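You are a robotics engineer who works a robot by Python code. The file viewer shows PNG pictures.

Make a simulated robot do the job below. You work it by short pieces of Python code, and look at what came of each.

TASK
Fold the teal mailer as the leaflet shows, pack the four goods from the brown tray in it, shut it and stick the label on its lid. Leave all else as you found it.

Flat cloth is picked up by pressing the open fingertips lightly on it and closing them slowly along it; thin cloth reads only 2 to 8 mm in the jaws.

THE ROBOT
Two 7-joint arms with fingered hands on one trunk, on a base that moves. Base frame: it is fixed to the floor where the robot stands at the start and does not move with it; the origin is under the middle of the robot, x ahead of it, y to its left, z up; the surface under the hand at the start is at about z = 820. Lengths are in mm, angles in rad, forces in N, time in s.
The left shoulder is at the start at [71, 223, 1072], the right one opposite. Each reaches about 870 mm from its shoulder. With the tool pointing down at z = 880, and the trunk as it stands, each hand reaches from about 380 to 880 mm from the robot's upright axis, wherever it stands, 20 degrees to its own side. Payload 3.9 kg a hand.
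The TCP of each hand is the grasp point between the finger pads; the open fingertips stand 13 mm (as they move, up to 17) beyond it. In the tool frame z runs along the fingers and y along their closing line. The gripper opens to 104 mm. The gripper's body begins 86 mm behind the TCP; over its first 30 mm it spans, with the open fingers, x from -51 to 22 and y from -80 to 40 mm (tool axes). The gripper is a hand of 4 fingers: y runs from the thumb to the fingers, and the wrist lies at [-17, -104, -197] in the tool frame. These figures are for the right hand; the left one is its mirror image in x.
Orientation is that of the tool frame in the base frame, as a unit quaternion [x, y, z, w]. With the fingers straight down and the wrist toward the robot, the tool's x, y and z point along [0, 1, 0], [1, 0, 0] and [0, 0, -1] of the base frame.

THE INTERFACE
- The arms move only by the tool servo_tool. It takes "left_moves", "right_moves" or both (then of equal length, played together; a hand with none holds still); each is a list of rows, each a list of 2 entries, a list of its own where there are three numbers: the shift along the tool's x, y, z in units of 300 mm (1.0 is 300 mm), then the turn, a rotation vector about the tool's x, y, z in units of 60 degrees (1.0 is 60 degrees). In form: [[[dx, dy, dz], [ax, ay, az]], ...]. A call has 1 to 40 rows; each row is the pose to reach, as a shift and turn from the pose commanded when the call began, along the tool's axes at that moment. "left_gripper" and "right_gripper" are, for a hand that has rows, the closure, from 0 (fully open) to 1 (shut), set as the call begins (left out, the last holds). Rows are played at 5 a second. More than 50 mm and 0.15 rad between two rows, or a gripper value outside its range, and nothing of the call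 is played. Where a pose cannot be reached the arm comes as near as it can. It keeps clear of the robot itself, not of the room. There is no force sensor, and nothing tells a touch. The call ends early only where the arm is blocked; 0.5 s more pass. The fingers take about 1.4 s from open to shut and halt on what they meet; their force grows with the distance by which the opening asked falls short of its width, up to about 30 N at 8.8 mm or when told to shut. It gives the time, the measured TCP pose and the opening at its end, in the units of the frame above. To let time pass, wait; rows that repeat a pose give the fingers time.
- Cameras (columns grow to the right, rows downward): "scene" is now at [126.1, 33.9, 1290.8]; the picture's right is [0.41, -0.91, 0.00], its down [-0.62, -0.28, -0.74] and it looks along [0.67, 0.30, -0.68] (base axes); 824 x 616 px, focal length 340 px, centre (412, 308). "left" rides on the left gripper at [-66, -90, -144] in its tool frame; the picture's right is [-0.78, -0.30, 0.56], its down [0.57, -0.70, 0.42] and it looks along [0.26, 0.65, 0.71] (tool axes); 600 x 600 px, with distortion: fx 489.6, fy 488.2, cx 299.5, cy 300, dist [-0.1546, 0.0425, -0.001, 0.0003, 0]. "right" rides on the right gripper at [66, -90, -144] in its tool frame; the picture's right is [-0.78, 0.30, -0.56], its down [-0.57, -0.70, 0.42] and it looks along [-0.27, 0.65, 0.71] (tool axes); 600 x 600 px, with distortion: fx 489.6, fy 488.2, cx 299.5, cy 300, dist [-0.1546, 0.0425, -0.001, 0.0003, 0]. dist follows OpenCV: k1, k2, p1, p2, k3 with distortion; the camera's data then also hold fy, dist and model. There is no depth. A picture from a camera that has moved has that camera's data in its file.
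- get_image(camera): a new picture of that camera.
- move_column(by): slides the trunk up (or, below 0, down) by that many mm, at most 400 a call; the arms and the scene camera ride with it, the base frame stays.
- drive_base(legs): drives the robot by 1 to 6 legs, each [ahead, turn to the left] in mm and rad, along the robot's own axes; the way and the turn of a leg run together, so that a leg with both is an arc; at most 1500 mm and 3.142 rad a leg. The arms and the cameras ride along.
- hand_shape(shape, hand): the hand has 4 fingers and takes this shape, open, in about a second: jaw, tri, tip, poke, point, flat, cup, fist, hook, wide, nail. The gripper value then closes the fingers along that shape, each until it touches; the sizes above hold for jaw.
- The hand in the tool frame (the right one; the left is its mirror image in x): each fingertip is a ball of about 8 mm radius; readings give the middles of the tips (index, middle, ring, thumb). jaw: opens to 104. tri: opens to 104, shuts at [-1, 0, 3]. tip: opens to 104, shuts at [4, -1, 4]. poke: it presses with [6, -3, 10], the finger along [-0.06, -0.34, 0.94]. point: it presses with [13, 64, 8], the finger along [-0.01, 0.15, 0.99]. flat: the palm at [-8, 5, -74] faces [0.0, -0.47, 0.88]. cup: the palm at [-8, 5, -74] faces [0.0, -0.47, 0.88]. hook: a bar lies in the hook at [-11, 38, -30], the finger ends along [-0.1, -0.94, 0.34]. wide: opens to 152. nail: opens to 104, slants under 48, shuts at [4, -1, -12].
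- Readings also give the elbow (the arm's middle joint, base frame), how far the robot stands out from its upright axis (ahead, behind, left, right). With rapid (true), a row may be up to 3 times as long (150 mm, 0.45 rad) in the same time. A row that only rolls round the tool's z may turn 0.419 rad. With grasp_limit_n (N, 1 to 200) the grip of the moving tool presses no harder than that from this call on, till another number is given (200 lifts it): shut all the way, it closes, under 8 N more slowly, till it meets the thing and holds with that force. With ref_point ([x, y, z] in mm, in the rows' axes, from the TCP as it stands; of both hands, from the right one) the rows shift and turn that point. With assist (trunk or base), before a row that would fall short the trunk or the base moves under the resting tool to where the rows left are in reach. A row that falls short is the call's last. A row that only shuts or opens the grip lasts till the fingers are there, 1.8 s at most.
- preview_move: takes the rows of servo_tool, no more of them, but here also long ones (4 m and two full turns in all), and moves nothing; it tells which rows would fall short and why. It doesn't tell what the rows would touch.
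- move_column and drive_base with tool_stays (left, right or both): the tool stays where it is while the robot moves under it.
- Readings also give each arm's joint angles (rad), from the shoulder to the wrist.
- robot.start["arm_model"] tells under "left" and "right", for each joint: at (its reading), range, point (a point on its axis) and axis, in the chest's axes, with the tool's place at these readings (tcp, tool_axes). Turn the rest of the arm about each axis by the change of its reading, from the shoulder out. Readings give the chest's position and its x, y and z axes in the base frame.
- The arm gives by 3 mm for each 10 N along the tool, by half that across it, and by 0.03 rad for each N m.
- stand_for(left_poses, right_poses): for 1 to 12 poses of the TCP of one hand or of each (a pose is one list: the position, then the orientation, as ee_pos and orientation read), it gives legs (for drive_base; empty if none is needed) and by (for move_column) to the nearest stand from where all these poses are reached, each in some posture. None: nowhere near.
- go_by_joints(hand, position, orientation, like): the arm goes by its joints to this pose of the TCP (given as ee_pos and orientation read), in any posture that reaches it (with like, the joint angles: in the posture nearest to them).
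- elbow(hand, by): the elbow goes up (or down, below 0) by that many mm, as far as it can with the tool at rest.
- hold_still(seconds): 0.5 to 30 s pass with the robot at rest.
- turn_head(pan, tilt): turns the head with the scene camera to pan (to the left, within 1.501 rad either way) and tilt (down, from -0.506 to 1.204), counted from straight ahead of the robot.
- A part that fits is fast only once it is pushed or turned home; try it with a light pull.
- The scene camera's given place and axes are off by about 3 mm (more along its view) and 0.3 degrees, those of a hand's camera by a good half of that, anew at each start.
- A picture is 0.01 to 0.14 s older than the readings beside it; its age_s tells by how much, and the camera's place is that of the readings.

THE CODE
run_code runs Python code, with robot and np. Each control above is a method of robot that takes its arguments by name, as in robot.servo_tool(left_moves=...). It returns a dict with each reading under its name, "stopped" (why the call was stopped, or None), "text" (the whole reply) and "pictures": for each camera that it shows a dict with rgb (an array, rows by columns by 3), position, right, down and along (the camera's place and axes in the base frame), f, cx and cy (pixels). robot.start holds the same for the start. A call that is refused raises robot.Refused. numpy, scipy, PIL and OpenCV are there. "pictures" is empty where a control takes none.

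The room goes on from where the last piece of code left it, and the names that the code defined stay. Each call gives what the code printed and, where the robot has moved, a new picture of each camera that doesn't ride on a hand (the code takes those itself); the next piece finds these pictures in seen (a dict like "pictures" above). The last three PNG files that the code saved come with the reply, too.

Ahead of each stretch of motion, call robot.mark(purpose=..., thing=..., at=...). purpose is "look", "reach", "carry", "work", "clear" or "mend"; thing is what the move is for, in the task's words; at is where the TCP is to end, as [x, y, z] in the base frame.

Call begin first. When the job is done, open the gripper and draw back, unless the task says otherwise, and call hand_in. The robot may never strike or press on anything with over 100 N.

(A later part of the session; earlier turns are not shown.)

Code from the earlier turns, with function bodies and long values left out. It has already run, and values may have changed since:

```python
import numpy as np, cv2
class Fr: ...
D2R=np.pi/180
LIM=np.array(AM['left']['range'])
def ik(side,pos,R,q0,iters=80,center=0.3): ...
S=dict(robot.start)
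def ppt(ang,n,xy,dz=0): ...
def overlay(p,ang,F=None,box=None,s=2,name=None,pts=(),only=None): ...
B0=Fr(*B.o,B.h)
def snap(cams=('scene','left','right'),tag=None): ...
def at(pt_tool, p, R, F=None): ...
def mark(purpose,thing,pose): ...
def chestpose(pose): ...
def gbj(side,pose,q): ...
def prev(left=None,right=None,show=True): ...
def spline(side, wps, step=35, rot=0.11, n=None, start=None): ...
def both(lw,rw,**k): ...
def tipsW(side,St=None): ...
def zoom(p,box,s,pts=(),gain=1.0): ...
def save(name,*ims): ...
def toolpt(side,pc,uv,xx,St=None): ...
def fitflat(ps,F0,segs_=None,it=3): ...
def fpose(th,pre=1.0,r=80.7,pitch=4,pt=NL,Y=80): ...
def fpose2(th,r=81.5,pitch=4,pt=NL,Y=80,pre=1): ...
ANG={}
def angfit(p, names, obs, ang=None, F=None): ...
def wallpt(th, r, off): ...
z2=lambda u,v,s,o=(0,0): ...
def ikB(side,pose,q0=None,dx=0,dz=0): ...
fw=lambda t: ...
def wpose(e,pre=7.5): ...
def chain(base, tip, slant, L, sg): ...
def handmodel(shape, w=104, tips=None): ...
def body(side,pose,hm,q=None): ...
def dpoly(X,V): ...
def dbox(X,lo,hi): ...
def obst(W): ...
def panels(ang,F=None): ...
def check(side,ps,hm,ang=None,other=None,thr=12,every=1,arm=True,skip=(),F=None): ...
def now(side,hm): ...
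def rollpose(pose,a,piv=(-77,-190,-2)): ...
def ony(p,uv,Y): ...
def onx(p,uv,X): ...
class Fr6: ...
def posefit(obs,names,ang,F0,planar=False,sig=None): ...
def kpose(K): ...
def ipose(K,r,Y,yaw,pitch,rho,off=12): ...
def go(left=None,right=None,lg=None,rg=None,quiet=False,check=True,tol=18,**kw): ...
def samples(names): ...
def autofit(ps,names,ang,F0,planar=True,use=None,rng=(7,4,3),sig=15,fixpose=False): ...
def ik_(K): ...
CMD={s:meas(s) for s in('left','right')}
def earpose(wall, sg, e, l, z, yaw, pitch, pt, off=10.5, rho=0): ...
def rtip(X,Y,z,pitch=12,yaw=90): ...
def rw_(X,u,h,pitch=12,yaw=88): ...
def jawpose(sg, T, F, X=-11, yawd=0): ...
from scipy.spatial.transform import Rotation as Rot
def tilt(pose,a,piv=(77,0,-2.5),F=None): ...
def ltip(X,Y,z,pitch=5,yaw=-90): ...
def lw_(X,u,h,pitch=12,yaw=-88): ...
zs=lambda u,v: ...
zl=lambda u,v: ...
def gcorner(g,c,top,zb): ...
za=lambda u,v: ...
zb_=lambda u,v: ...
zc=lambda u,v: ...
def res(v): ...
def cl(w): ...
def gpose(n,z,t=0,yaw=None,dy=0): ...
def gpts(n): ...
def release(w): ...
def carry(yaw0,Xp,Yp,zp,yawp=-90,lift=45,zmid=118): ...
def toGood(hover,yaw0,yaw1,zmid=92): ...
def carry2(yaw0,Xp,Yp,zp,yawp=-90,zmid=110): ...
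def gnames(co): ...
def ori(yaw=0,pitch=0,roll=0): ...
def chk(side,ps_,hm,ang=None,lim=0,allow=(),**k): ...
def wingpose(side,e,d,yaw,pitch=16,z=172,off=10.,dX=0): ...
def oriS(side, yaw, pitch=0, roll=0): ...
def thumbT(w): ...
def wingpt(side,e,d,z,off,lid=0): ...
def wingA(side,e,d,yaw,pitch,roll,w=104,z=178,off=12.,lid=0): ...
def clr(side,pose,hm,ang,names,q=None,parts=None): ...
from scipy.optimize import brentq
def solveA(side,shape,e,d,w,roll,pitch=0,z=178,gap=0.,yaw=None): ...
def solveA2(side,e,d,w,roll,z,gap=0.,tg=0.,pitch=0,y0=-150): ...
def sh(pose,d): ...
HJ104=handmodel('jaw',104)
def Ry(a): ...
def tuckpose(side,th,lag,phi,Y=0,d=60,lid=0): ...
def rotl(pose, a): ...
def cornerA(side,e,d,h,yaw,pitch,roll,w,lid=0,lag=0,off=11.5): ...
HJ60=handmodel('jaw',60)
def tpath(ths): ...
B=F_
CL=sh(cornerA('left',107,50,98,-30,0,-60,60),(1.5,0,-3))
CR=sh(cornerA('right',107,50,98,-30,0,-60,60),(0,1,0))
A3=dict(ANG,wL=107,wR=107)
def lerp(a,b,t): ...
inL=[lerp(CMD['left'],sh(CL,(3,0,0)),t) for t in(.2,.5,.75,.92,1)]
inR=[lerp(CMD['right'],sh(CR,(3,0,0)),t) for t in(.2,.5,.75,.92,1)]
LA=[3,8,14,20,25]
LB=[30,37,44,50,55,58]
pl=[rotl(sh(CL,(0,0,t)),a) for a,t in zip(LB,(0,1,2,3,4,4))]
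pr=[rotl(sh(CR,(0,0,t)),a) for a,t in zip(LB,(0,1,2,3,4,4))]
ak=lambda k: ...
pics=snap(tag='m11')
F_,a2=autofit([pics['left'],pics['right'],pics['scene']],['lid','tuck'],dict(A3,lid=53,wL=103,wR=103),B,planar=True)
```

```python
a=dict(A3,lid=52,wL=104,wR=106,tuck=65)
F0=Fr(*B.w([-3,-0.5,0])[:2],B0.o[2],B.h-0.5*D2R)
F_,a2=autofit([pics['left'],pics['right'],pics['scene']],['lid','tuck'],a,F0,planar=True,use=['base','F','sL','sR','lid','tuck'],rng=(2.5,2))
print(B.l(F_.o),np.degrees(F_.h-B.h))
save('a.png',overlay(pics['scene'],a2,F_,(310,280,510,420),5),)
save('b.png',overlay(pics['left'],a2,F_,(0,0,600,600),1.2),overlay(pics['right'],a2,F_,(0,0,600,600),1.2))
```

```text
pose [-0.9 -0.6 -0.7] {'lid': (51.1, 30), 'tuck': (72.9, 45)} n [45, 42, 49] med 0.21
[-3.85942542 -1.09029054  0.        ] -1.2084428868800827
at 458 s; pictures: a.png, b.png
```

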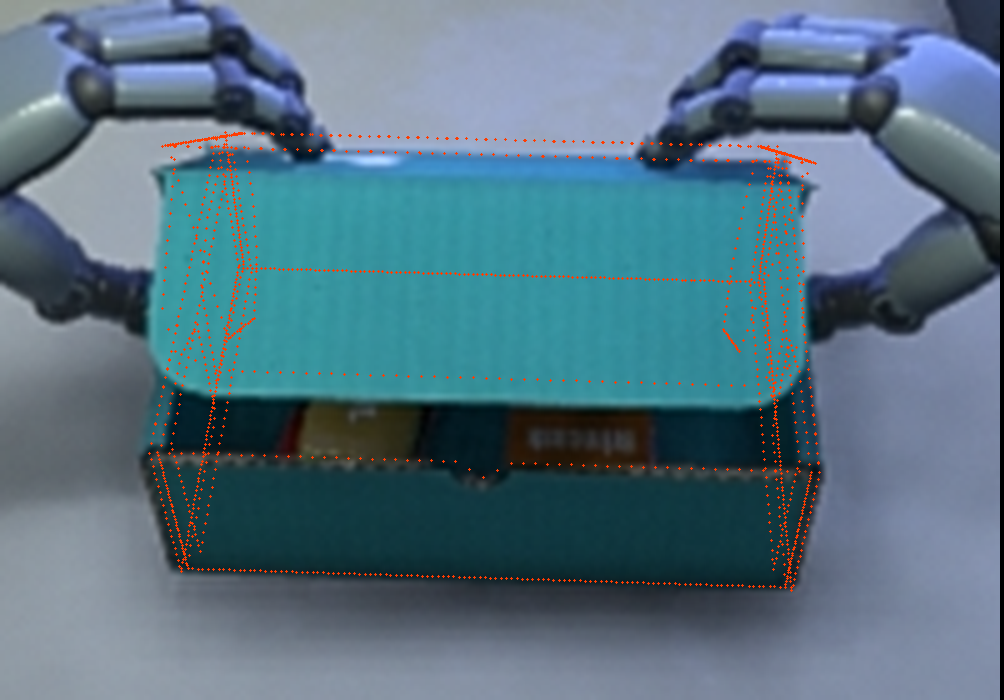

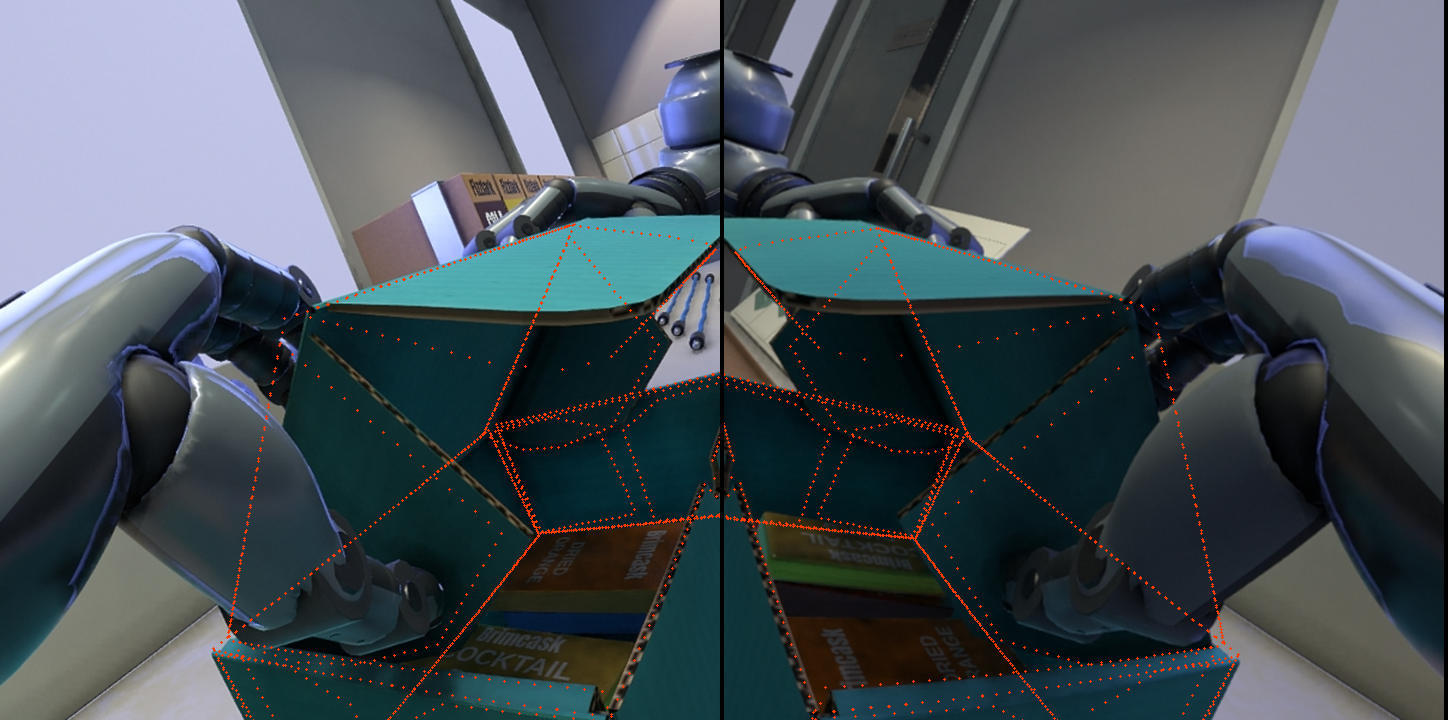

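```python
a=dict(A3,K=91,lid=48,wL=104,wR=106,tuck=65)
F0=Fr(*B.w([-3,-0.5,0])[:2],B0.o[2],B.h-0.7*D2R)
F_,a2=autofit([pics['left'],pics['right'],pics['scene']],['K','lid','tuck'],a,F0,planar=True,use=['base','F','sL','sR','lid','tuck','K'],rng=(4,3,2))
print(B.l(F_.o),np.degrees(F_.h-B.h))
save('a.png',overlay(pics['scene'],a2,F_,(310,280,510,420),5),)
save('b.png',overlay(pics['left'],a2,F_,(0,0,600,600),1.2),overlay(pics['right'],a2,F_,(0,0,600,600),1.2))
Bold=B; B=F_
A4=dict(ANG,K=85,lid=60,wL=90,wR=90,tuck=100)
q0=np.array(S['left_joint angles'])
for w in(60,104):
  hm=handmodel('jaw',w)
  for yaw,pitch,roll,Yt in[(-85,0,-8,20),(-85,20,-8,20),(-85,35,-5,20),(-70,20,-15,50),(-45,0,-35,60),(-45,-15,-40,60),(-35,-15,-50,70),(-55,0,-25,50),(-60,10,-25,45)]:
    R_=ori(yaw,pitch,roll); p=at(np.array([-10,w/2+8,3.]),(120,Yt,40),R_)
    N,W,Rr=body('left',p,hm); zmin=(B.l(W)[:,2]-Rr).min(); p=sh(p,(0,0,4-zmin))
    for it in range(6):
        c=clr('left',p,hm,A4,['K','sL','lid']); p=sh(p,(-min(v[0] for v in c.values())*0.9,0,0))
    N,W,Rr=body('left',p,hm); d=dpoly(W,panels(A4)['K'])-1.25-Rr; i=d.argmin()
    q,e,m=ik('left',*chestpose(p),q0,80)
    N2,W2,R2=body('left',p,hm,q); ob={k:int((v-R2).min()) for k,v in obst(W2).items() if (v-R2).min()<40}
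    print(w,yaw,pitch,roll,c,N[i],np.round(B.l(W[i])),round(float(e)),round(float(m),2),ob)
```

```text
pose [-0.3 -0.3 -0.4] {'K': (93.2, 10), 'lid': (43.7, 64), 'tuck': (65.6, 38)} n [47, 43, 84] med 0.18
[-3.29888108 -0.83089979  0.        ] -1.0718769471501621
60 -85 0 -8 {'K': (-0.0, 't0'), 'sL': (9.5, 't0'), 'lid': (0.9, 't0')} t0 [102. 104.  75.] 0 0.7 {'table': 6}
60 -85 20 -8 {'K': (-0.0, 'i0'), 'sL': (6.3, 't0'), 'lid': (0.7, 'i0')} i0 [97. 26. 80.] 0 0.62 {'table': 6}
60 -85 35 -5 {'K': (-0.0, 'i1'), 'sL': (5.8, 't0'), 'lid': (0.5, 'i1')} i1 [97. 33. 82.] 0 0.55 {'table': 6}
60 -70 20 -15 {'K': (-0.0, 't2'), 'sL': (0.2, 't2'), 'lid': (14.2, 'i0')} t2 [ 89. 121.  13.] 0 0.73 {'table': 6}
60 -45 0 -35 {'K': (0.0, 't2'), 'sL': (1.8, 't2'), 'lid': (26.0, 't1')} t2 [ 90. 121.  29.] 0 0.67 {'table': 6}
60 -45 -15 -40 {'K': (0.0, 't2'), 'sL': (4.1, 't2'), 'lid': (19.1, 't2')} t2 [ 93. 119.  51.] 25 0.51 {'table': 6}
60 -35 -15 -50 {'K': (-0.2, 't2'), 'sL': (4.2, 't2'), 'lid': (18.5, 't2')} t2 [ 93. 120.  55.] 20 0.51 {'table': 6}
60 -55 0 -25 {'K': (0.0, 't2'), 'sL': (2.1, 't2'), 'lid': (18.8, 't0')} t2 [ 91. 119.  24.] 0 0.75 {'table': 6}
60 -60 10 -25 {'K': (-0.0, 't2'), 'sL': (2.4, 't2'), 'lid': (21.0, 't0')} t2 [ 90. 115.  13.] 0 0.71 {'table': 6}
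104 -85 0 -8 {'K': (0.0, 'i0'), 'sL': (6.7, 't0'), 'lid': (0.7, 'i0')} i0 [97. 41. 73.] 0 0.68 {'table': 6}
104 -85 20 -8 {'K': (-0.0, 'i1'), 'sL': (11.9, 't2'), 'lid': (1.2, 'i1')} i1 [96. 38. 77.] 0 0.59 {'table': 6}
104 -85 35 -5 {'K': (0.0, 'i2'), 'sL': (8.9, 't2'), 'lid': (0.4, 'i2')} i2 [94. 20. 82.] 0 0.53 {'table': 6}
104 -70 20 -15 {'K': (0.0, 'i1'), 'sL': (27.1, 'i0'), 'lid': (1.0, 'i1')} i1 [97. 68. 78.] 0 0.72 {'table': 6}
104 -45 0 -35 {'K': (-0.0, 'i2'), 'sL': (17.4, 'i0'), 'lid': (2.3, 'i0')} i2 [91. 59. 37.] 0 0.83 {'table': 6}
104 -45 -15 -40 {'K': (0.0, 'i2'), 'sL': (18.4, 't2'), 'lid': (10.6, 'i0')} i2 [91. 59. 39.] 0 0.66 {'table': 6}
104 -35 -15 -50 {'K': (0.0, 'i2'), 'sL': (12.8, 't2'), 'lid': (8.5, 'i0')} i2 [91. 69. 45.] 0 0.73 {'table': 6}
104 -55 0 -25 {'K': (-0.0, 'i0'), 'sL': (17.3, 't0'), 'lid': (1.2, 'i0')} i0 [96. 70. 65.] 0 0.82 {'table': 6}
104 -60 10 -25 {'K': (0.0, 'i0'), 'sL': (20.5, 't0'), 'lid': (1.0, 'i0')} i0 [97. 70. 71.] 0 0.76 {'table': 6}
at 458 s; pictures: a.png, b.png
```

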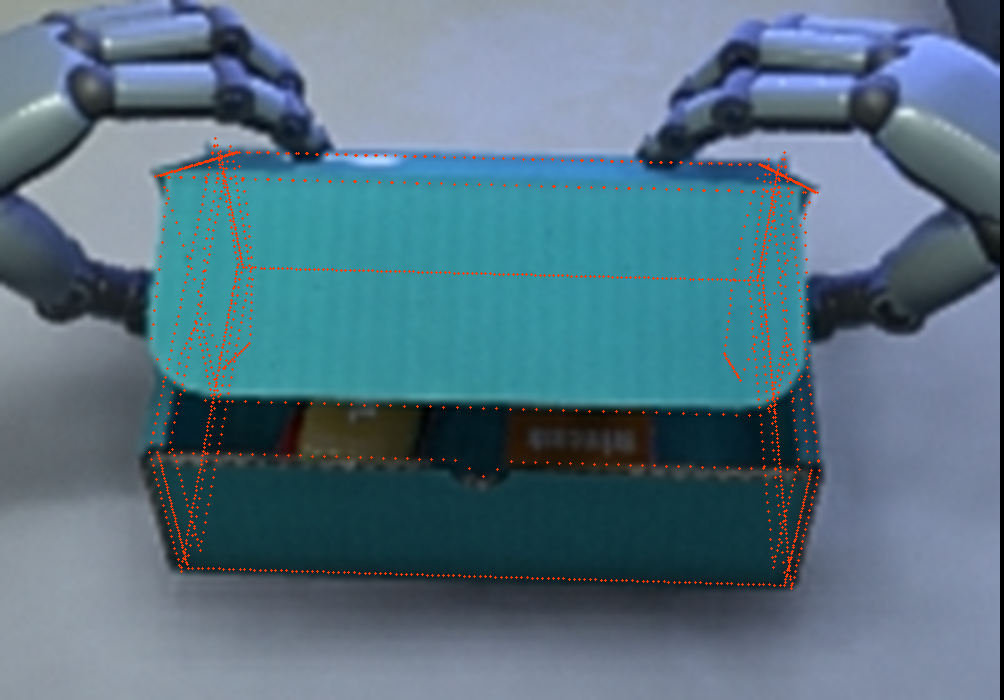

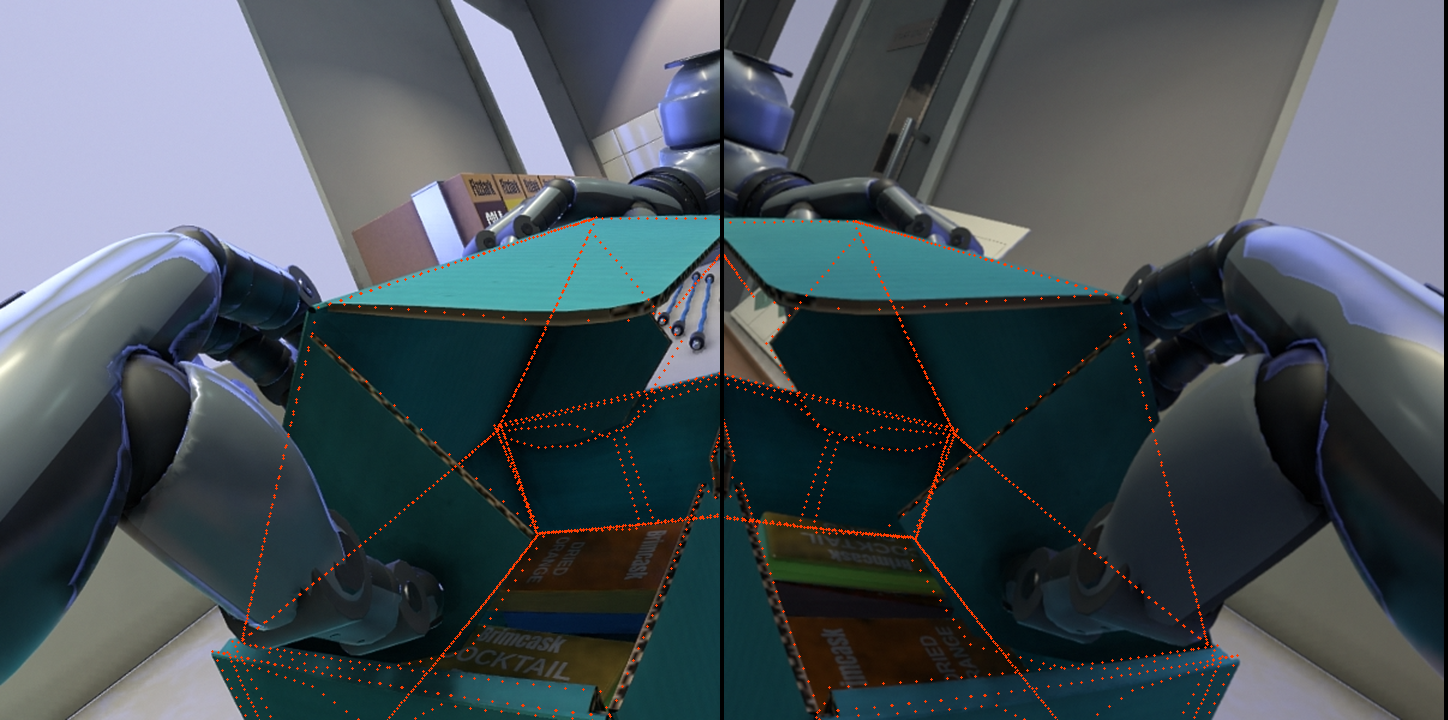

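```python
ANG.update(K=93,lid=44,tuck=65,wL=90,wR=90)
def front(K,lid,th,Y=15,d=42,w=60,tg=0.,fg=0.):
    a=dict(ANG,K=K,lid=lid,tuck=th); T=ppt(a,'tuck',(308.26+d,Y),-11.5-tg)
    sep=w+17.
    f=lambda s: np.linalg.norm(ppt(a,'lid',(308.26-s,Y),-10.5-fg)-T)-sep
    s=brentq(f,-10,120); Fp=ppt(a,'lid',(308.26-s,Y),-10.5-fg); v=Fp-T
    pit=np.degrees(np.arctan2(v[2],v[0]))+1.4
    return at(thumbT(w),T,ori(0,pit,0)),a,round(s),round(pit)
for st in[(93,44,65),(90,52,72),(87,58,88),(85,60,104),(85,68,104),(85,75,103)]:
    p,a,s,pit=front(*st)
    print(st,s,pit,np.round(B.l(p[0])),clr('right',p,HJ60,a,['lid','tuck'],parts=('i','m','r')),clr('right',p,HJ60,a,['tuck','F','lid'],parts=('t','palm','fl','cam')),'tip',np.round(ppt(a,'tuck',(383.2,0),-2.5)))
G0=front(93,44,65)[0]
outL=[sh(CMD['left'],(0,7,0)),sh(CMD['left'],(0,15,0))]; outR=[sh(CMD['right'],(0,-7,0)),sh(CMD['right'],(0,-16,1))]
up=lambda p,t: (p[0]-p[1][:,2]*t,p[1])
wr=[sh(outR[-1],(-2,-16,20)),(B.w((-42,-105,200)),lerp(outR[-1],G0,.55)[1]),up(sh(G0,(0,-25,0)),42),up(G0,22),G0]
pr=outR+spline('right',wr,start=outR[-1]); pl=outL
othL=body('left',outL[-1],HJ60,np.array(S['left_joint angles']))
check('right',pr[1:],HJ60,ang=ANG,other=othL,thr=40)
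for k,p in enumerate(pr): print(k,clr('right',p,HJ60,ANG,['lid','tuck','wR','pR']))
print(prev(pl,pr))
```

```text
(93, 44, 65) 35 -7 [-41.  15. 176.] {'lid': (-0.1, 'm2'), 'tuck': (23.7, 'm1')} {'tuck': (-0.0, 't2'), 'F': (87.3, 't2'), 'lid': (31.1, 't2')} tip [-107.    0.  158.]
(90, 52, 72) 37 1 [-43.  15. 162.] {'lid': (-0.1, 'm2'), 'tuck': (24.5, 'm1')} {'tuck': (0.0, 't2'), 'F': (68.7, 't2'), 'lid': (29.7, 't1')} tip [-105.    0.  134.]
(87, 58, 88) 44 9 [-38.  15. 149.] {'lid': (-0.1, 'm2'), 'tuck': (28.2, 'r1')} {'tuck': (0.0, 't2'), 'F': (49.5, 't2'), 'lid': (25.4, 't1')} tip [-89.   0. 109.]
(85, 60, 104) 54 11 [-27.  15. 141.] {'lid': (-0.1, 'm2'), 'tuck': (36.1, 'r1')} {'tuck': (-0.0, 't2'), 'F': (42.6, 't2'), 'lid': (19.8, 't1')} tip [-68.   0.  98.]
(85, 68, 104) 54 19 [-34.  15. 125.] {'lid': (-0.1, 'm2'), 'tuck': (36.1, 'r1')} {'tuck': (-0.0, 't2'), 'F': (20.7, 't2'), 'lid': (19.8, 't1')} tip [-69.   0.  77.]
(85, 75, 103) 53 26 [-39.  15. 111.] {'lid': (-0.1, 'm2'), 'tuck': (35.5, 'r1')} {'tuck': (-0.0, 't2'), 'F': (1.9, 't2'), 'lid': (20.2, 't1')} tip [-68.   0.  58.]
right jm 0.05 {'lid': (0, 'm2', 16), 'tuck': (0, 't2', 16), 'eFR': (17, 't2', 0), 'eKR': (39, 't2', 0), 'wR': (0, 't2', 0), 'sR': (9, 't2', 0), 'pR': (8, 't2', 0), 'iR': (11, 't2', 0), 'other': (39, 'i2', 16)}
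0 {'lid': (-0.7, 'i2'), 'tuck': (19.8, 'i0'), 'wR': (-9.5, 't2'), 'pR': (7.1, 't2')}
1 {'lid': (0.0, 'i2'), 'tuck': (22.3, 'i0'), 'wR': (-0.5, 't2'), 'pR': (8.1, 't2')}
2 {'lid': (13.3, 'i2'), 'tuck': (24.8, 'i1'), 'wR': (15.5, 't2'), 'pR': (31.6, 't2')}
3 {'lid': (18.7, 'i2'), 'tuck': (26.3, 'i1'), 'wR': (15.6, 't2'), 'pR': (42.3, 't2')}
4 {'lid': (22.3, 'i2'), 'tuck': (27.9, 'i1'), 'wR': (15.0, 't2'), 'pR': (52.3, 't2')}
5 {'lid': (24.2, 'i2'), 'tuck': (27.5, 'i2'), 'wR': (14.0, 't2'), 'pR': (61.5, 't2')}
6 {'lid': (24.6, 'i2'), 'tuck': (20.0, 't2'), 'wR': (16.6, 't2'), 'pR': (69.9, 't2')}
7 {'lid': (24.3, 'i2'), 'tuck': (13.9, 't2'), 'wR': (22.6, 't2'), 'pR': (77.6, 't2')}
8 {'lid': (24.1, 'i2'), 'tuck': (11.0, 't2'), 'wR': (29.2, 't2'), 'pR': (84.8, 't2')}
9 {'lid': (25.1, 'i2'), 'tuck': (11.5, 't2'), 'wR': (30.1, 'm2'), 'pR': (92.1, 't2')}
10 {'lid': (27.7, 'i2'), 'tuck': (14.1, 't2'), 'wR': (33.0, 'm2'), 'pR': (99.6, 't2')}
11 {'lid': (30.6, 'i2'), 'tuck': (20.1, 't2'), 'wR': (36.6, 'r2'), 'pR': (108.0, 't2')}
12 {'lid': (33.2, 'i2'), 'tuck': (26.0, 't2'), 'wR': (41.3, 'r2'), 'pR': (117.4, 'r2')}
13 {'lid': (34.6, 'm2'), 'tuck': (30.9, 't2'), 'wR': (50.1, 'r2'), 'pR': (122.9, 'r2')}
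14 {'lid': (34.9, 'm2'), 'tuck': (34.4, 't2'), 'wR': (61.7, 'r2'), 'pR': (129.8, 'r2')}
15 {'lid': (33.9, 'm2'), 'tuck': (36.2, 'm2'), 'wR': (74.1, 'r2'), 'pR': (137.3, 'r2')}
16 {'lid': (20.1, 'm2'), 'tuck': (21.8, 't2'), 'wR': (89.2, 'r2'), 'pR': (136.9, 'r2')}
17 {'lid': (-0.1, 'm2'), 'tuck': (-0.0, 't2'), 'wR': (84.8, 'r2'), 'pR': (119.4, 'r2')}
every row is in reach
True
at 458 s; pictures: scene
```

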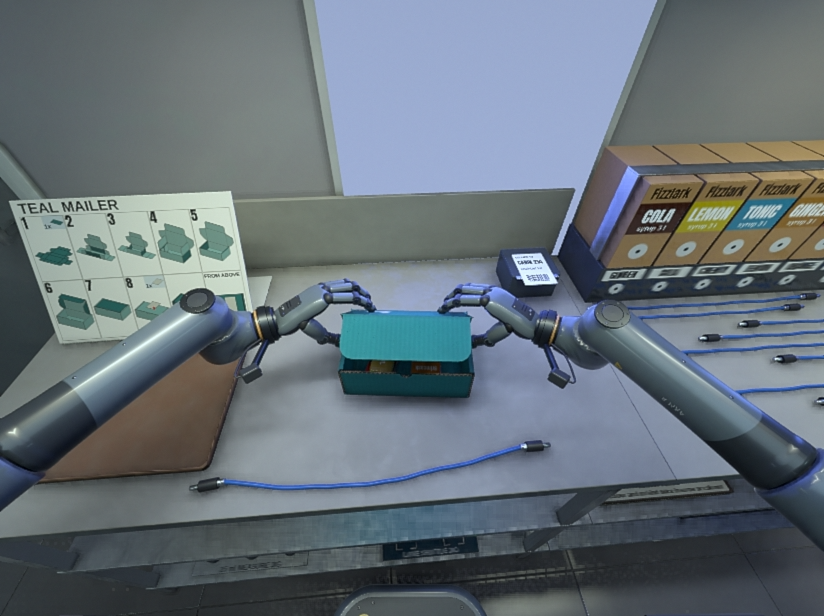

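```python
def jl(side,ps):
    q=np.array(S[side+'_joint angles']); o=[]
    for p in ps:
        q,e,m=ik(side,*chestpose(p),q,20); j=np.minimum(q-LIM[:,0],LIM[:,1]-q).argmin(); o.append((int(j+1),round(float(m),2),round(float(e))))
    print(o,np.round(q,2))
jl('right',pr)
wr=[sh(outR[-1],(2,-16,20)),(B.w((-22,-100,203)),lerp(outR[-1],G0,.62)[1]),up(sh(G0,(4,-25,0)),40),up(G0,20)]
pr=outR+spline('right',wr,start=outR[-1])
jl('right',pr)
print([min(v[0] for v in clr('right',p,HJ60,ANG,['lid','tuck','wR','pR']).values()) for p in pr])
```

```text
[(4, 0.54, 0), (4, 0.54, 0), (4, 0.5, 0), (4, 0.4, 0), (4, 0.31, 0), (4, 0.23, 0), (4, 0.16, 0), (4, 0.11, 0), (4, 0.07, 0), (4, 0.05, 0), (4, 0.05, 0), (4, 0.08, 0), (4, 0.12, 0), (4, 0.18, 0), (4, 0.26, 0), (4, 0.34, 0), (4, 0.38, 0), (4, 0.38, 0)] [ 1.43  0.8  -1.38  2.14  0.99 -1.5   1.7 ]
[(4, 0.54, 0), (4, 0.54, 0), (4, 0.52, 0), (4, 0.43, 0), (4, 0.34, 0), (4, 0.27, 0), (4, 0.21, 0), (4, 0.17, 0), (4, 0.14, 0), (4, 0.12, 0), (4, 0.12, 0), (4, 0.14, 0), (4, 0.17, 0), (4, 0.23, 0), (4, 0.3, 0), (4, 0.36, 0), (4, 0.38, 0)] [ 1.41  0.8  -1.3   2.13  1.02 -1.55  1.67]
[-9.5, -0.5, 15.5, 15.6, 14.9, 13.3, 10.7, 9.1, 7.9, 5.1, 7.8, 14.4, 21.1, 26.6, 31.0, 32.6, 16.1]
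at 458 s; pictures: none, as the robot has not moved
```

```python
wr=[sh(outR[-1],(2,-16,22)),(B.w((-22,-100,212)),lerp(outR[-1],G0,.62)[1]),up(sh(G0,(4,-25,0)),42),up(G0,20)]
pr=outR+spline('right',wr,start=outR[-1])
chk('right',pr[2:],HJ60,other=othL,thr=40,lim=8)
mark('reach','tuck flap of the mailer',G0)
go(outL,pr)
pics=snap(tag='m12')
F_,a2=autofit([pics['left'],pics['right'],pics['scene']],['K','lid','tuck'],dict(ANG,K=91,lid=46),B,planar=True,use=['base','F','sL','sR','lid','tuck','K'],rng=(5,3,2))
save('a.png',overlay(pics['scene'],a2,F_,(310,260,510,420),5),)
save('b.png',overlay(pics['left'],a2,F_,(0,0,600,600),1.2),overlay(pics['right'],a2,F_,(0,0,600,600),1.2))
```

```text
right jm 0.1 {'lid': (9, 't2', 6), 'tuck': (11, 't2', 7), 'wR': (11, 't2', 5), 'sR': (33, 't2', 0), 'pR': (32, 't2', 0), 'iR': (37, 't2', 0)} rows 16
l tcp [ -7.8 104.4 132.9] err [-1.9  0.6  1.9] rot [ 0.1 -0.   0.1] w 59.6 q [ 0.24  1.02 -0.38  1.88  2.41 -0.61 -1.12]
   tips [[-9.9, 38.1, 3.4], [11.7, 36.9, 5.0], [33.0, 37.8, -0.1], [0.0, -39.2, 3.2]] 
   inB [[2.3, 78.7, 161.1], [20.6, 87.8, 153.9], [38.2, 100.8, 152.5], [-25.5, 121.3, 102.1]]
r tcp [-38.6  14.5 194.4] err [ 0.2 -0.5 -1.2] rot [-0.2 -0.2 -0.1] w 58.6 q [ 1.11  0.63 -1.03  2.1   0.8  -1.79  1.5 ]
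   tips [[9.7, 37.0, 3.6], [-11.6, 36.7, 3.6], [-32.7, 37.9, 0.8], [-0.2, -39.1, 3.3]] 
   inB [[-2.3, 24.1, 186.3], [-2.6, 2.8, 186.4], [-1.1, -18.3, 189.1], [-77.8, 14.3, 195.8]]
pose [-0.6 -0.3  0.1] {'K': (90.8, 15), 'lid': (44.8, 73), 'tuck': (64.5, 53)} n [59, 73, 63] med 0.18
at 462 s; pictures: scene, a.png, b.png
```

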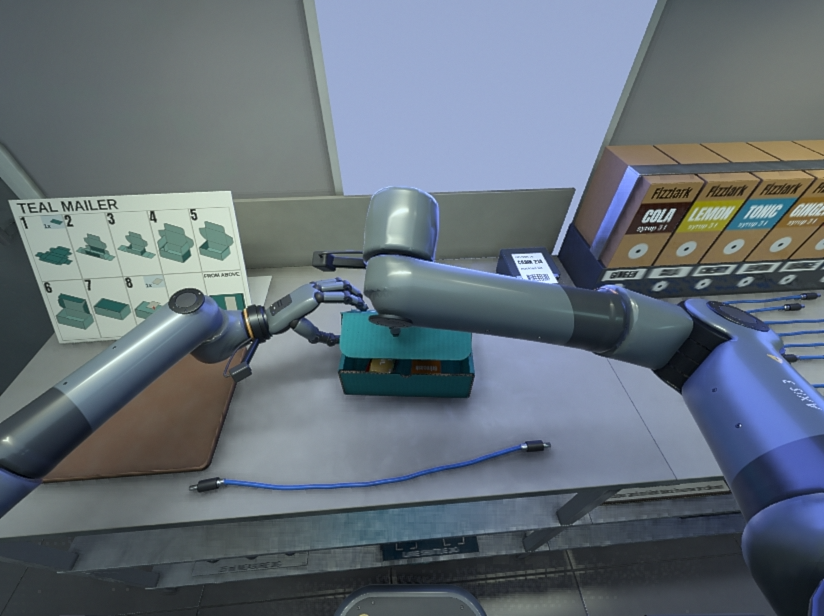

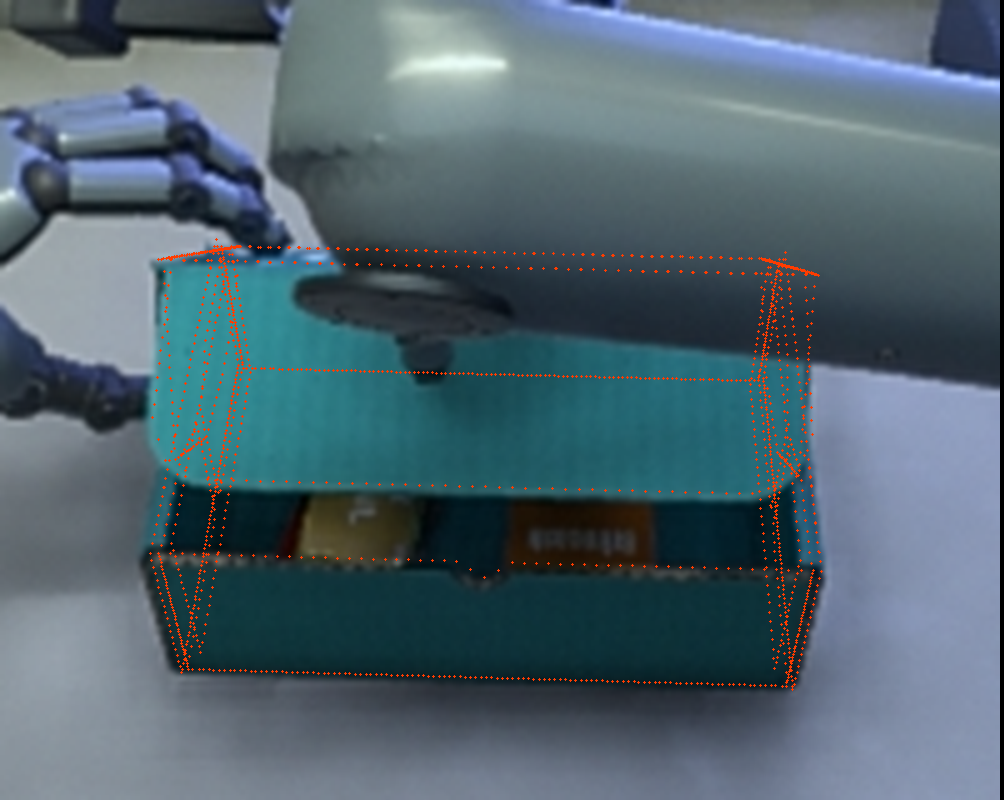

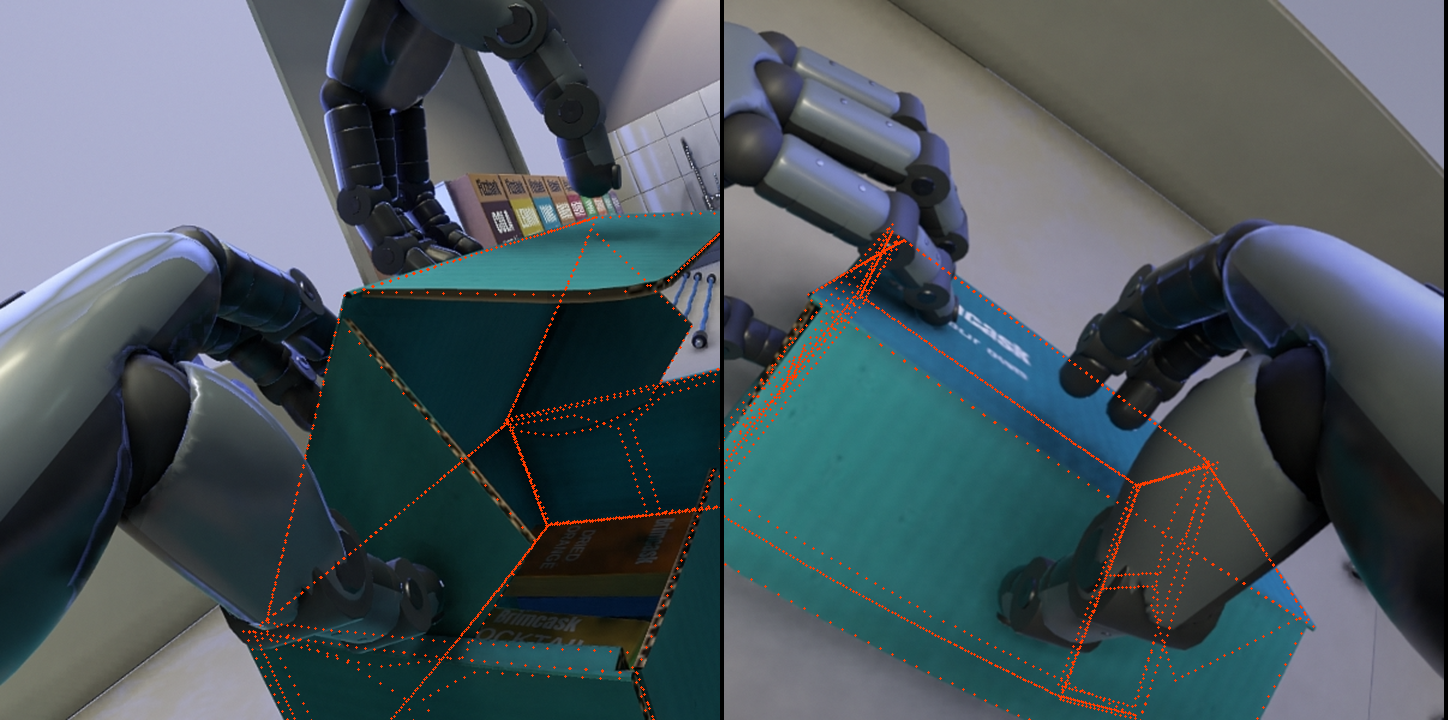

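```python
B=F_; ANG.update(K=91,lid=46,tuck=65)
A4=dict(ANG,K=86,lid=60,tuck=100)
hm=HJ104; q0=np.array(S['left_joint angles'])
def backstop(yaw,pitch,roll,Yt,zc=4):
    p=at(np.array([-12,60,3.]),(120,Yt,40),ori(yaw,pitch,roll))
    N,W,Rr=body('left',p,hm); zmin=(B.l(W)[:,2]-Rr).min(); p=sh(p,(0,0,zc-zmin))
    for it in range(8):
        p=sh(p,(-clr('left',p,hm,A4,['K'])['K'][0]*0.9,0,0))
    c=clr('left',p,hm,A4,['K','sL','lid'])
    N,W,Rr=body('left',p,hm); d=dpoly(W,panels(A4)['K'])-1.25-Rr; i=d.argmin()
    q,e,m=ik('left',*chestpose(p),q0,80)
    N2,W2,R2=body('left',p,hm,q); ob={k:int((v-R2).min()) for k,v in obst(W2).items() if (v-R2).min()<70}
    print(yaw,pitch,roll,c,N[i],np.round(B.l(W[i])),round(float(e)),round(float(m),2),ob,np.round(B.l(p[0])))
    return p
for c_ in[(-52,-12,-36,45),(-50,-12,-38,48),(-55,-10,-36,42),(-48,-15,-36,52)]: backstop(*c_)
```

```text
-52 -12 -36 {'K': (-0.0, 'i2'), 'sL': (12.1, 't1'), 'lid': (11.6, 'i0')} i2 [90. 45. 37.] 0 0.64 {'table': 6} [62. 99. 45.]
-50 -12 -38 {'K': (-0.0, 'i2'), 'sL': (13.9, 't1'), 'lid': (11.4, 'i0')} i2 [90. 48. 38.] 0 0.64 {'table': 6} [ 60. 101.  46.]
-55 -10 -36 {'K': (-0.0, 'i2'), 'sL': (12.1, 't1'), 'lid': (11.9, 'i0')} i2 [90. 42. 37.] 0 0.61 {'table': 6} [65. 98. 43.]
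-48 -15 -36 {'K': (0.0, 'i2'), 'sL': (14.2, 't1'), 'lid': (11.4, 'i0')} i2 [90. 52. 36.] 0 0.67 {'table': 6} [ 59. 104.  47.]
at 462 s; pictures: none, as the robot has not moved
```

```python
BS=backstop(-53,-11,-36,42,zc=5)
G1=front(91,47,65.5)[0]
pr=[lerp(CMD['right'],G1,t) for t in(.45,.85,1)]
c=CMD['left']
wl=[sh(c,(6,14,20)),(B.w((62,128,138)),lerp(c,BS,.7)[1]),sh(BS,(16,8,50)),sh(BS,(8,2,8)),BS]
pl=[c,c]+spline('left',wl)
othR=body('right',G1,HJ60)
ak=dict(ANG,K=88,lid=49)
print([min(v[0] for v in clr('left',p,HJ104 if k>4 else HJ60,ak,['lid','tuck','wL','pL','sL','K']).values()) for k,p in enumerate(pl)])
jl('left',pl)
chk('left',pl[4:],HJ104,ang=ak,other=othR,thr=40,lim=2,allow=('K',))
mark('reach','tuck flap of the mailer',G1)
go(right=pr)
mark('reach','back wall of the mailer, to steady it',BS)
go(left=pl[2:],lg=0)
pics=snap(tag='m13')
F_,a2=autofit([pics['left'],pics['right'],pics['scene']],['K','lid','tuck'],dict(ANG,K=91,lid=47),B,planar=True,use=['base','F','sL','sR','lid','tuck','K'],rng=(5,3,2))
save('a.png',overlay(pics['scene'],a2,F_,(310,260,510,420),5),)
save('b.png',overlay(pics['left'],a2,F_,(0,0,600,600),1.2),overlay(pics['right'],a2,F_,(0,0,600,600),1.2))
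```

```text
-53 -11 -36 {'K': (0.0, 'i2'), 'sL': (10.4, 't1'), 'lid': (11.2, 'i0')} i2 [90. 42. 38.] 0 0.63 {'table': 7} [63. 97. 45.]
[-4.6, -4.6, 14.2, 18.5, 22.9, 40.7, 44.7, 47.8, 47.9, 46.2, 40.2, 28.3, 16.6, 12.7, 1.4]
[(4, 0.62, 0), (4, 0.6, 0), (4, 0.6, 0), (4, 0.62, 0), (4, 0.66, 0), (4, 0.71, 0), (4, 0.78, 0), (6, 0.84, 0), (6, 0.77, 0), (6, 0.7, 0), (6, 0.64, 0), (6, 0.59, 0), (6, 0.54, 0), (6, 0.58, 0), (6, 0.62, 0)] [ 0.97  0.58 -0.76  1.01  1.73 -1.39 -0.31]
left jm 0.57 {'table': (7, 'r2', 10), 'base': (27, 'm2', 10), 'K': (1, 'i2', 10), 'lid': (14, 'i0', 10), 'eFL': (30, 't2', 10), 'eKL': (13, 't1', 10), 'wL': (19, 't0', 10), 'sL': (10, 't1', 10), 'pL': (12, 't1', 10), 'iL': (20, 't1', 10)} rows 11
r tcp [-39.3  13.4 174.4] err [ 0.7 -1.6  0.8] rot [ 0.   0.3 -0.2] w 59.2 q [ 1.07  0.64 -1.08  2.11  0.74 -1.76  1.51]
   tips [[9.7, 37.0, 3.6], [-11.6, 36.7, 3.6], [-32.7, 37.9, 0.8], [-0.2, -39.1, 3.3]] 
   inB [[-2.9, 23.0, 166.8], [-3.3, 1.7, 166.9], [-1.8, -19.4, 169.5], [-78.6, 13.4, 175.3]]
l tcp [61.9 96.6 47.4] err [-1.4 -0.1  2.7] rot [-0.1  0.1  0.2] w 96.4 q [ 1.08  0.66 -1.03  1.    1.99 -1.26 -0.35]
   tips [[-12.5, 58.8, 3.0], [10.4, 60.1, 4.7], [35.3, 59.9, 1.0], [0.2, -60.0, 0.7]] 
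   inB [[87.9, 42.7, 41.1], [100.9, 54.5, 26.2], [117.2, 69.9, 14.8], [26.0, 143.4, 58.1]]
pose [-0.2 -0.   0. ] {'K': (92.0, 53), 'lid': (44.3, 70), 'tuck': (67.7, 27)} n [111, 80, 40] med 0.18
at 468 s; pictures: scene, a.png, b.png
```

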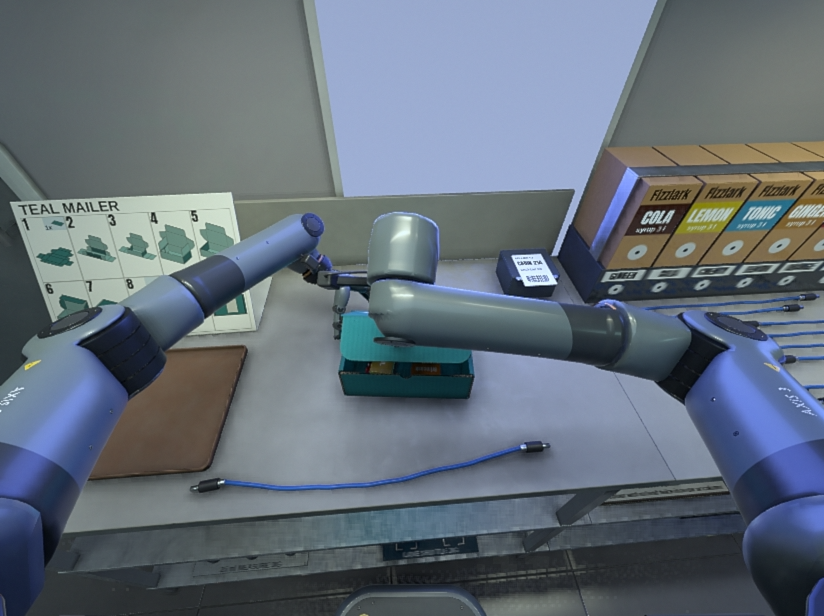

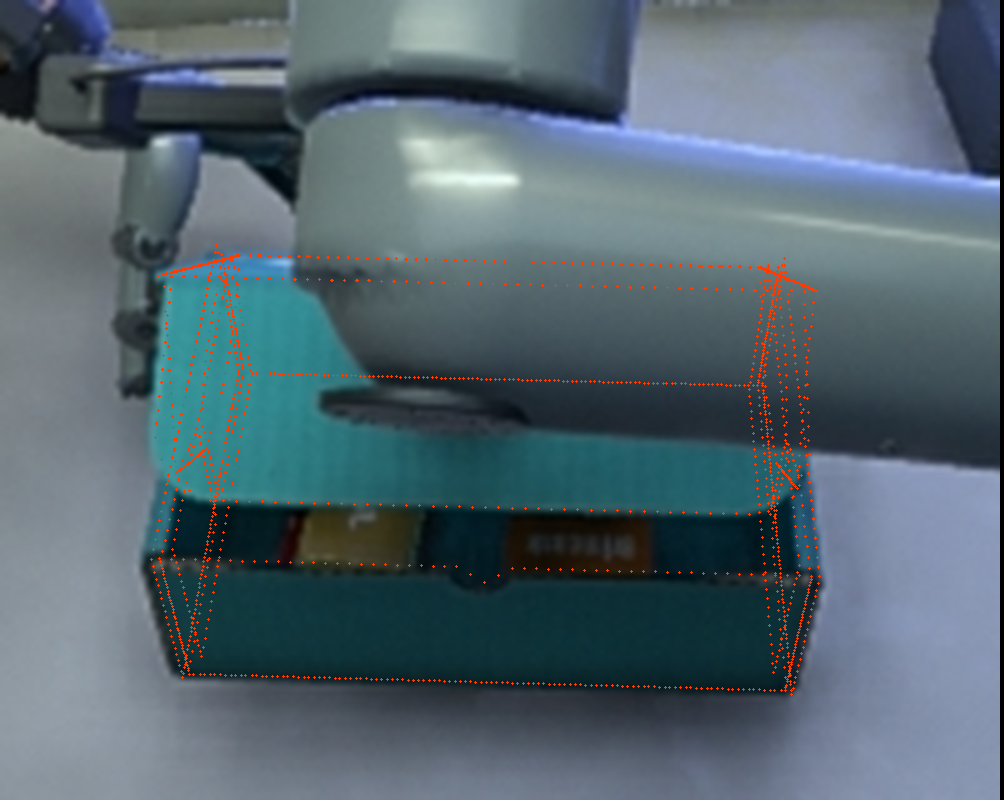

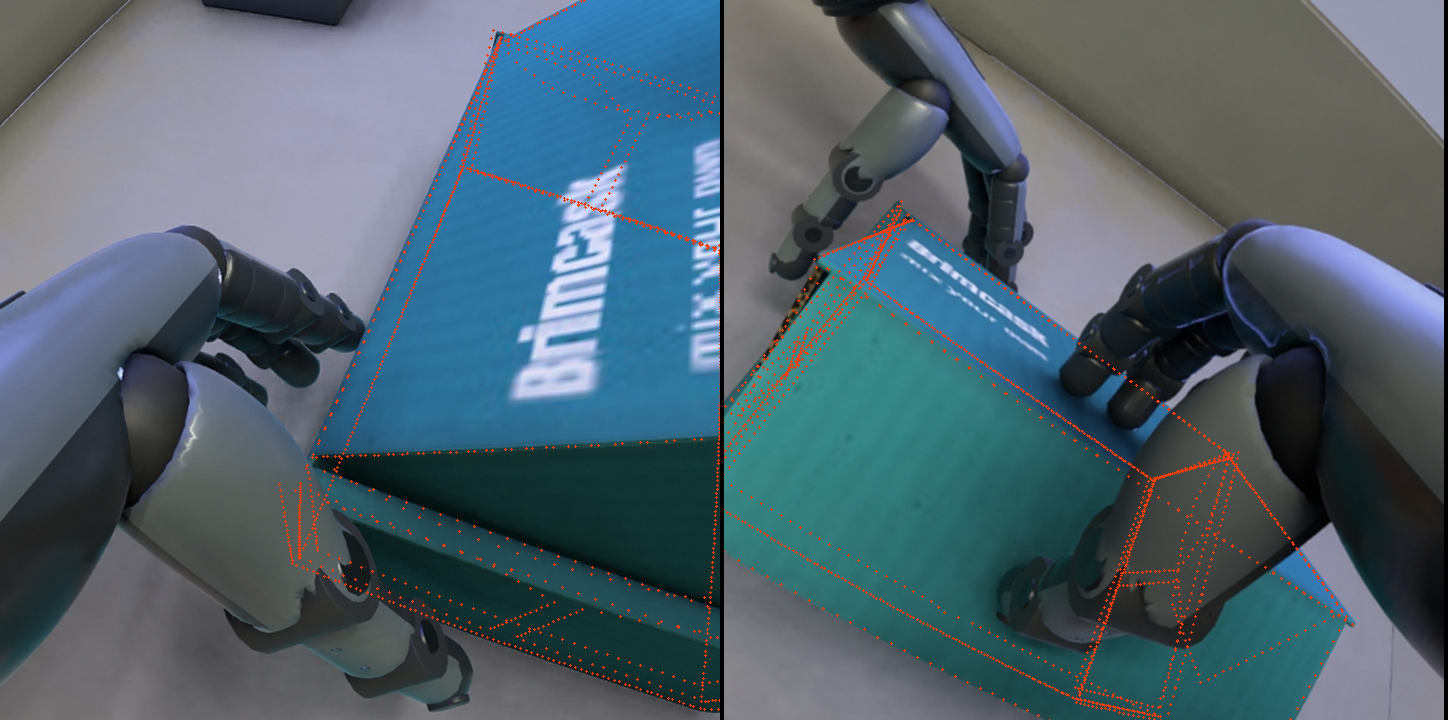

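```python
STS=[(90.5,49,68),(90,52,73),(88.5,55,80),(87,57.5,88),(86,59,96),(85.5,60,102),(85.5,60.5,105)]
pr=[front(*s)[0] for s in STS]
chk('right',pr,HJ60,ang=lambda k: front(*STS[min(k,6)])[1],other=now('left',HJ104),thr=50,allow=('lid','tuck'))
mark('work','tuck flap of the mailer',pr[-1])
go(right=pr)
pics=snap(tag='m14')
F_,a2=autofit([pics['left'],pics['right'],pics['scene']],['K','lid','tuck'],dict(ANG,K=87,lid=59,tuck=100),B,planar=True,use=['base','F','sL','sR','lid','tuck','K'],rng=(5,3,2))
save('a.png',zoom(pics['scene'],(310,280,510,420),5,gain=1.4),)
save('b.png',overlay(pics['left'],a2,F_,(0,0,600,600),1.2),overlay(pics['right'],a2,F_,(0,0,600,600),1.2))
save('c.png',zoom(pics['right'],(0,150,600,600),2,gain=1.5))
```

```text
right jm 0.3 {'F': (40, 't2', 6), 'lid': (0, 'm2', 0), 'tuck': (0, 't2', 3)} rows 7
r tcp [-31.1  14.1 140.7] err [-3.3 -0.9  1.6] rot [-0.   0.3  0.3] w 60.1 q [ 1.01  0.68 -1.32  2.15  0.27 -1.65  1.64]
   tips [[9.7, 37.0, 3.6], [-9.7, 37.9, 3.5], [-32.7, 37.9, 0.8], [0.1, -40.0, 2.9]] 
   inB [[5.8, 24.0, 144.6], [6.8, 4.6, 144.9], [6.4, -18.4, 147.5], [-69.7, 14.0, 129.7]]
pose [ 7.2  1.5 -0.1] {'K': (91.3, 59), 'lid': (55.6, 92), 'tuck': (100.6, 6)} n [107, 77, 60] med 0.33
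at 472 s; pictures: scene, a.png, b.png, c.png
```

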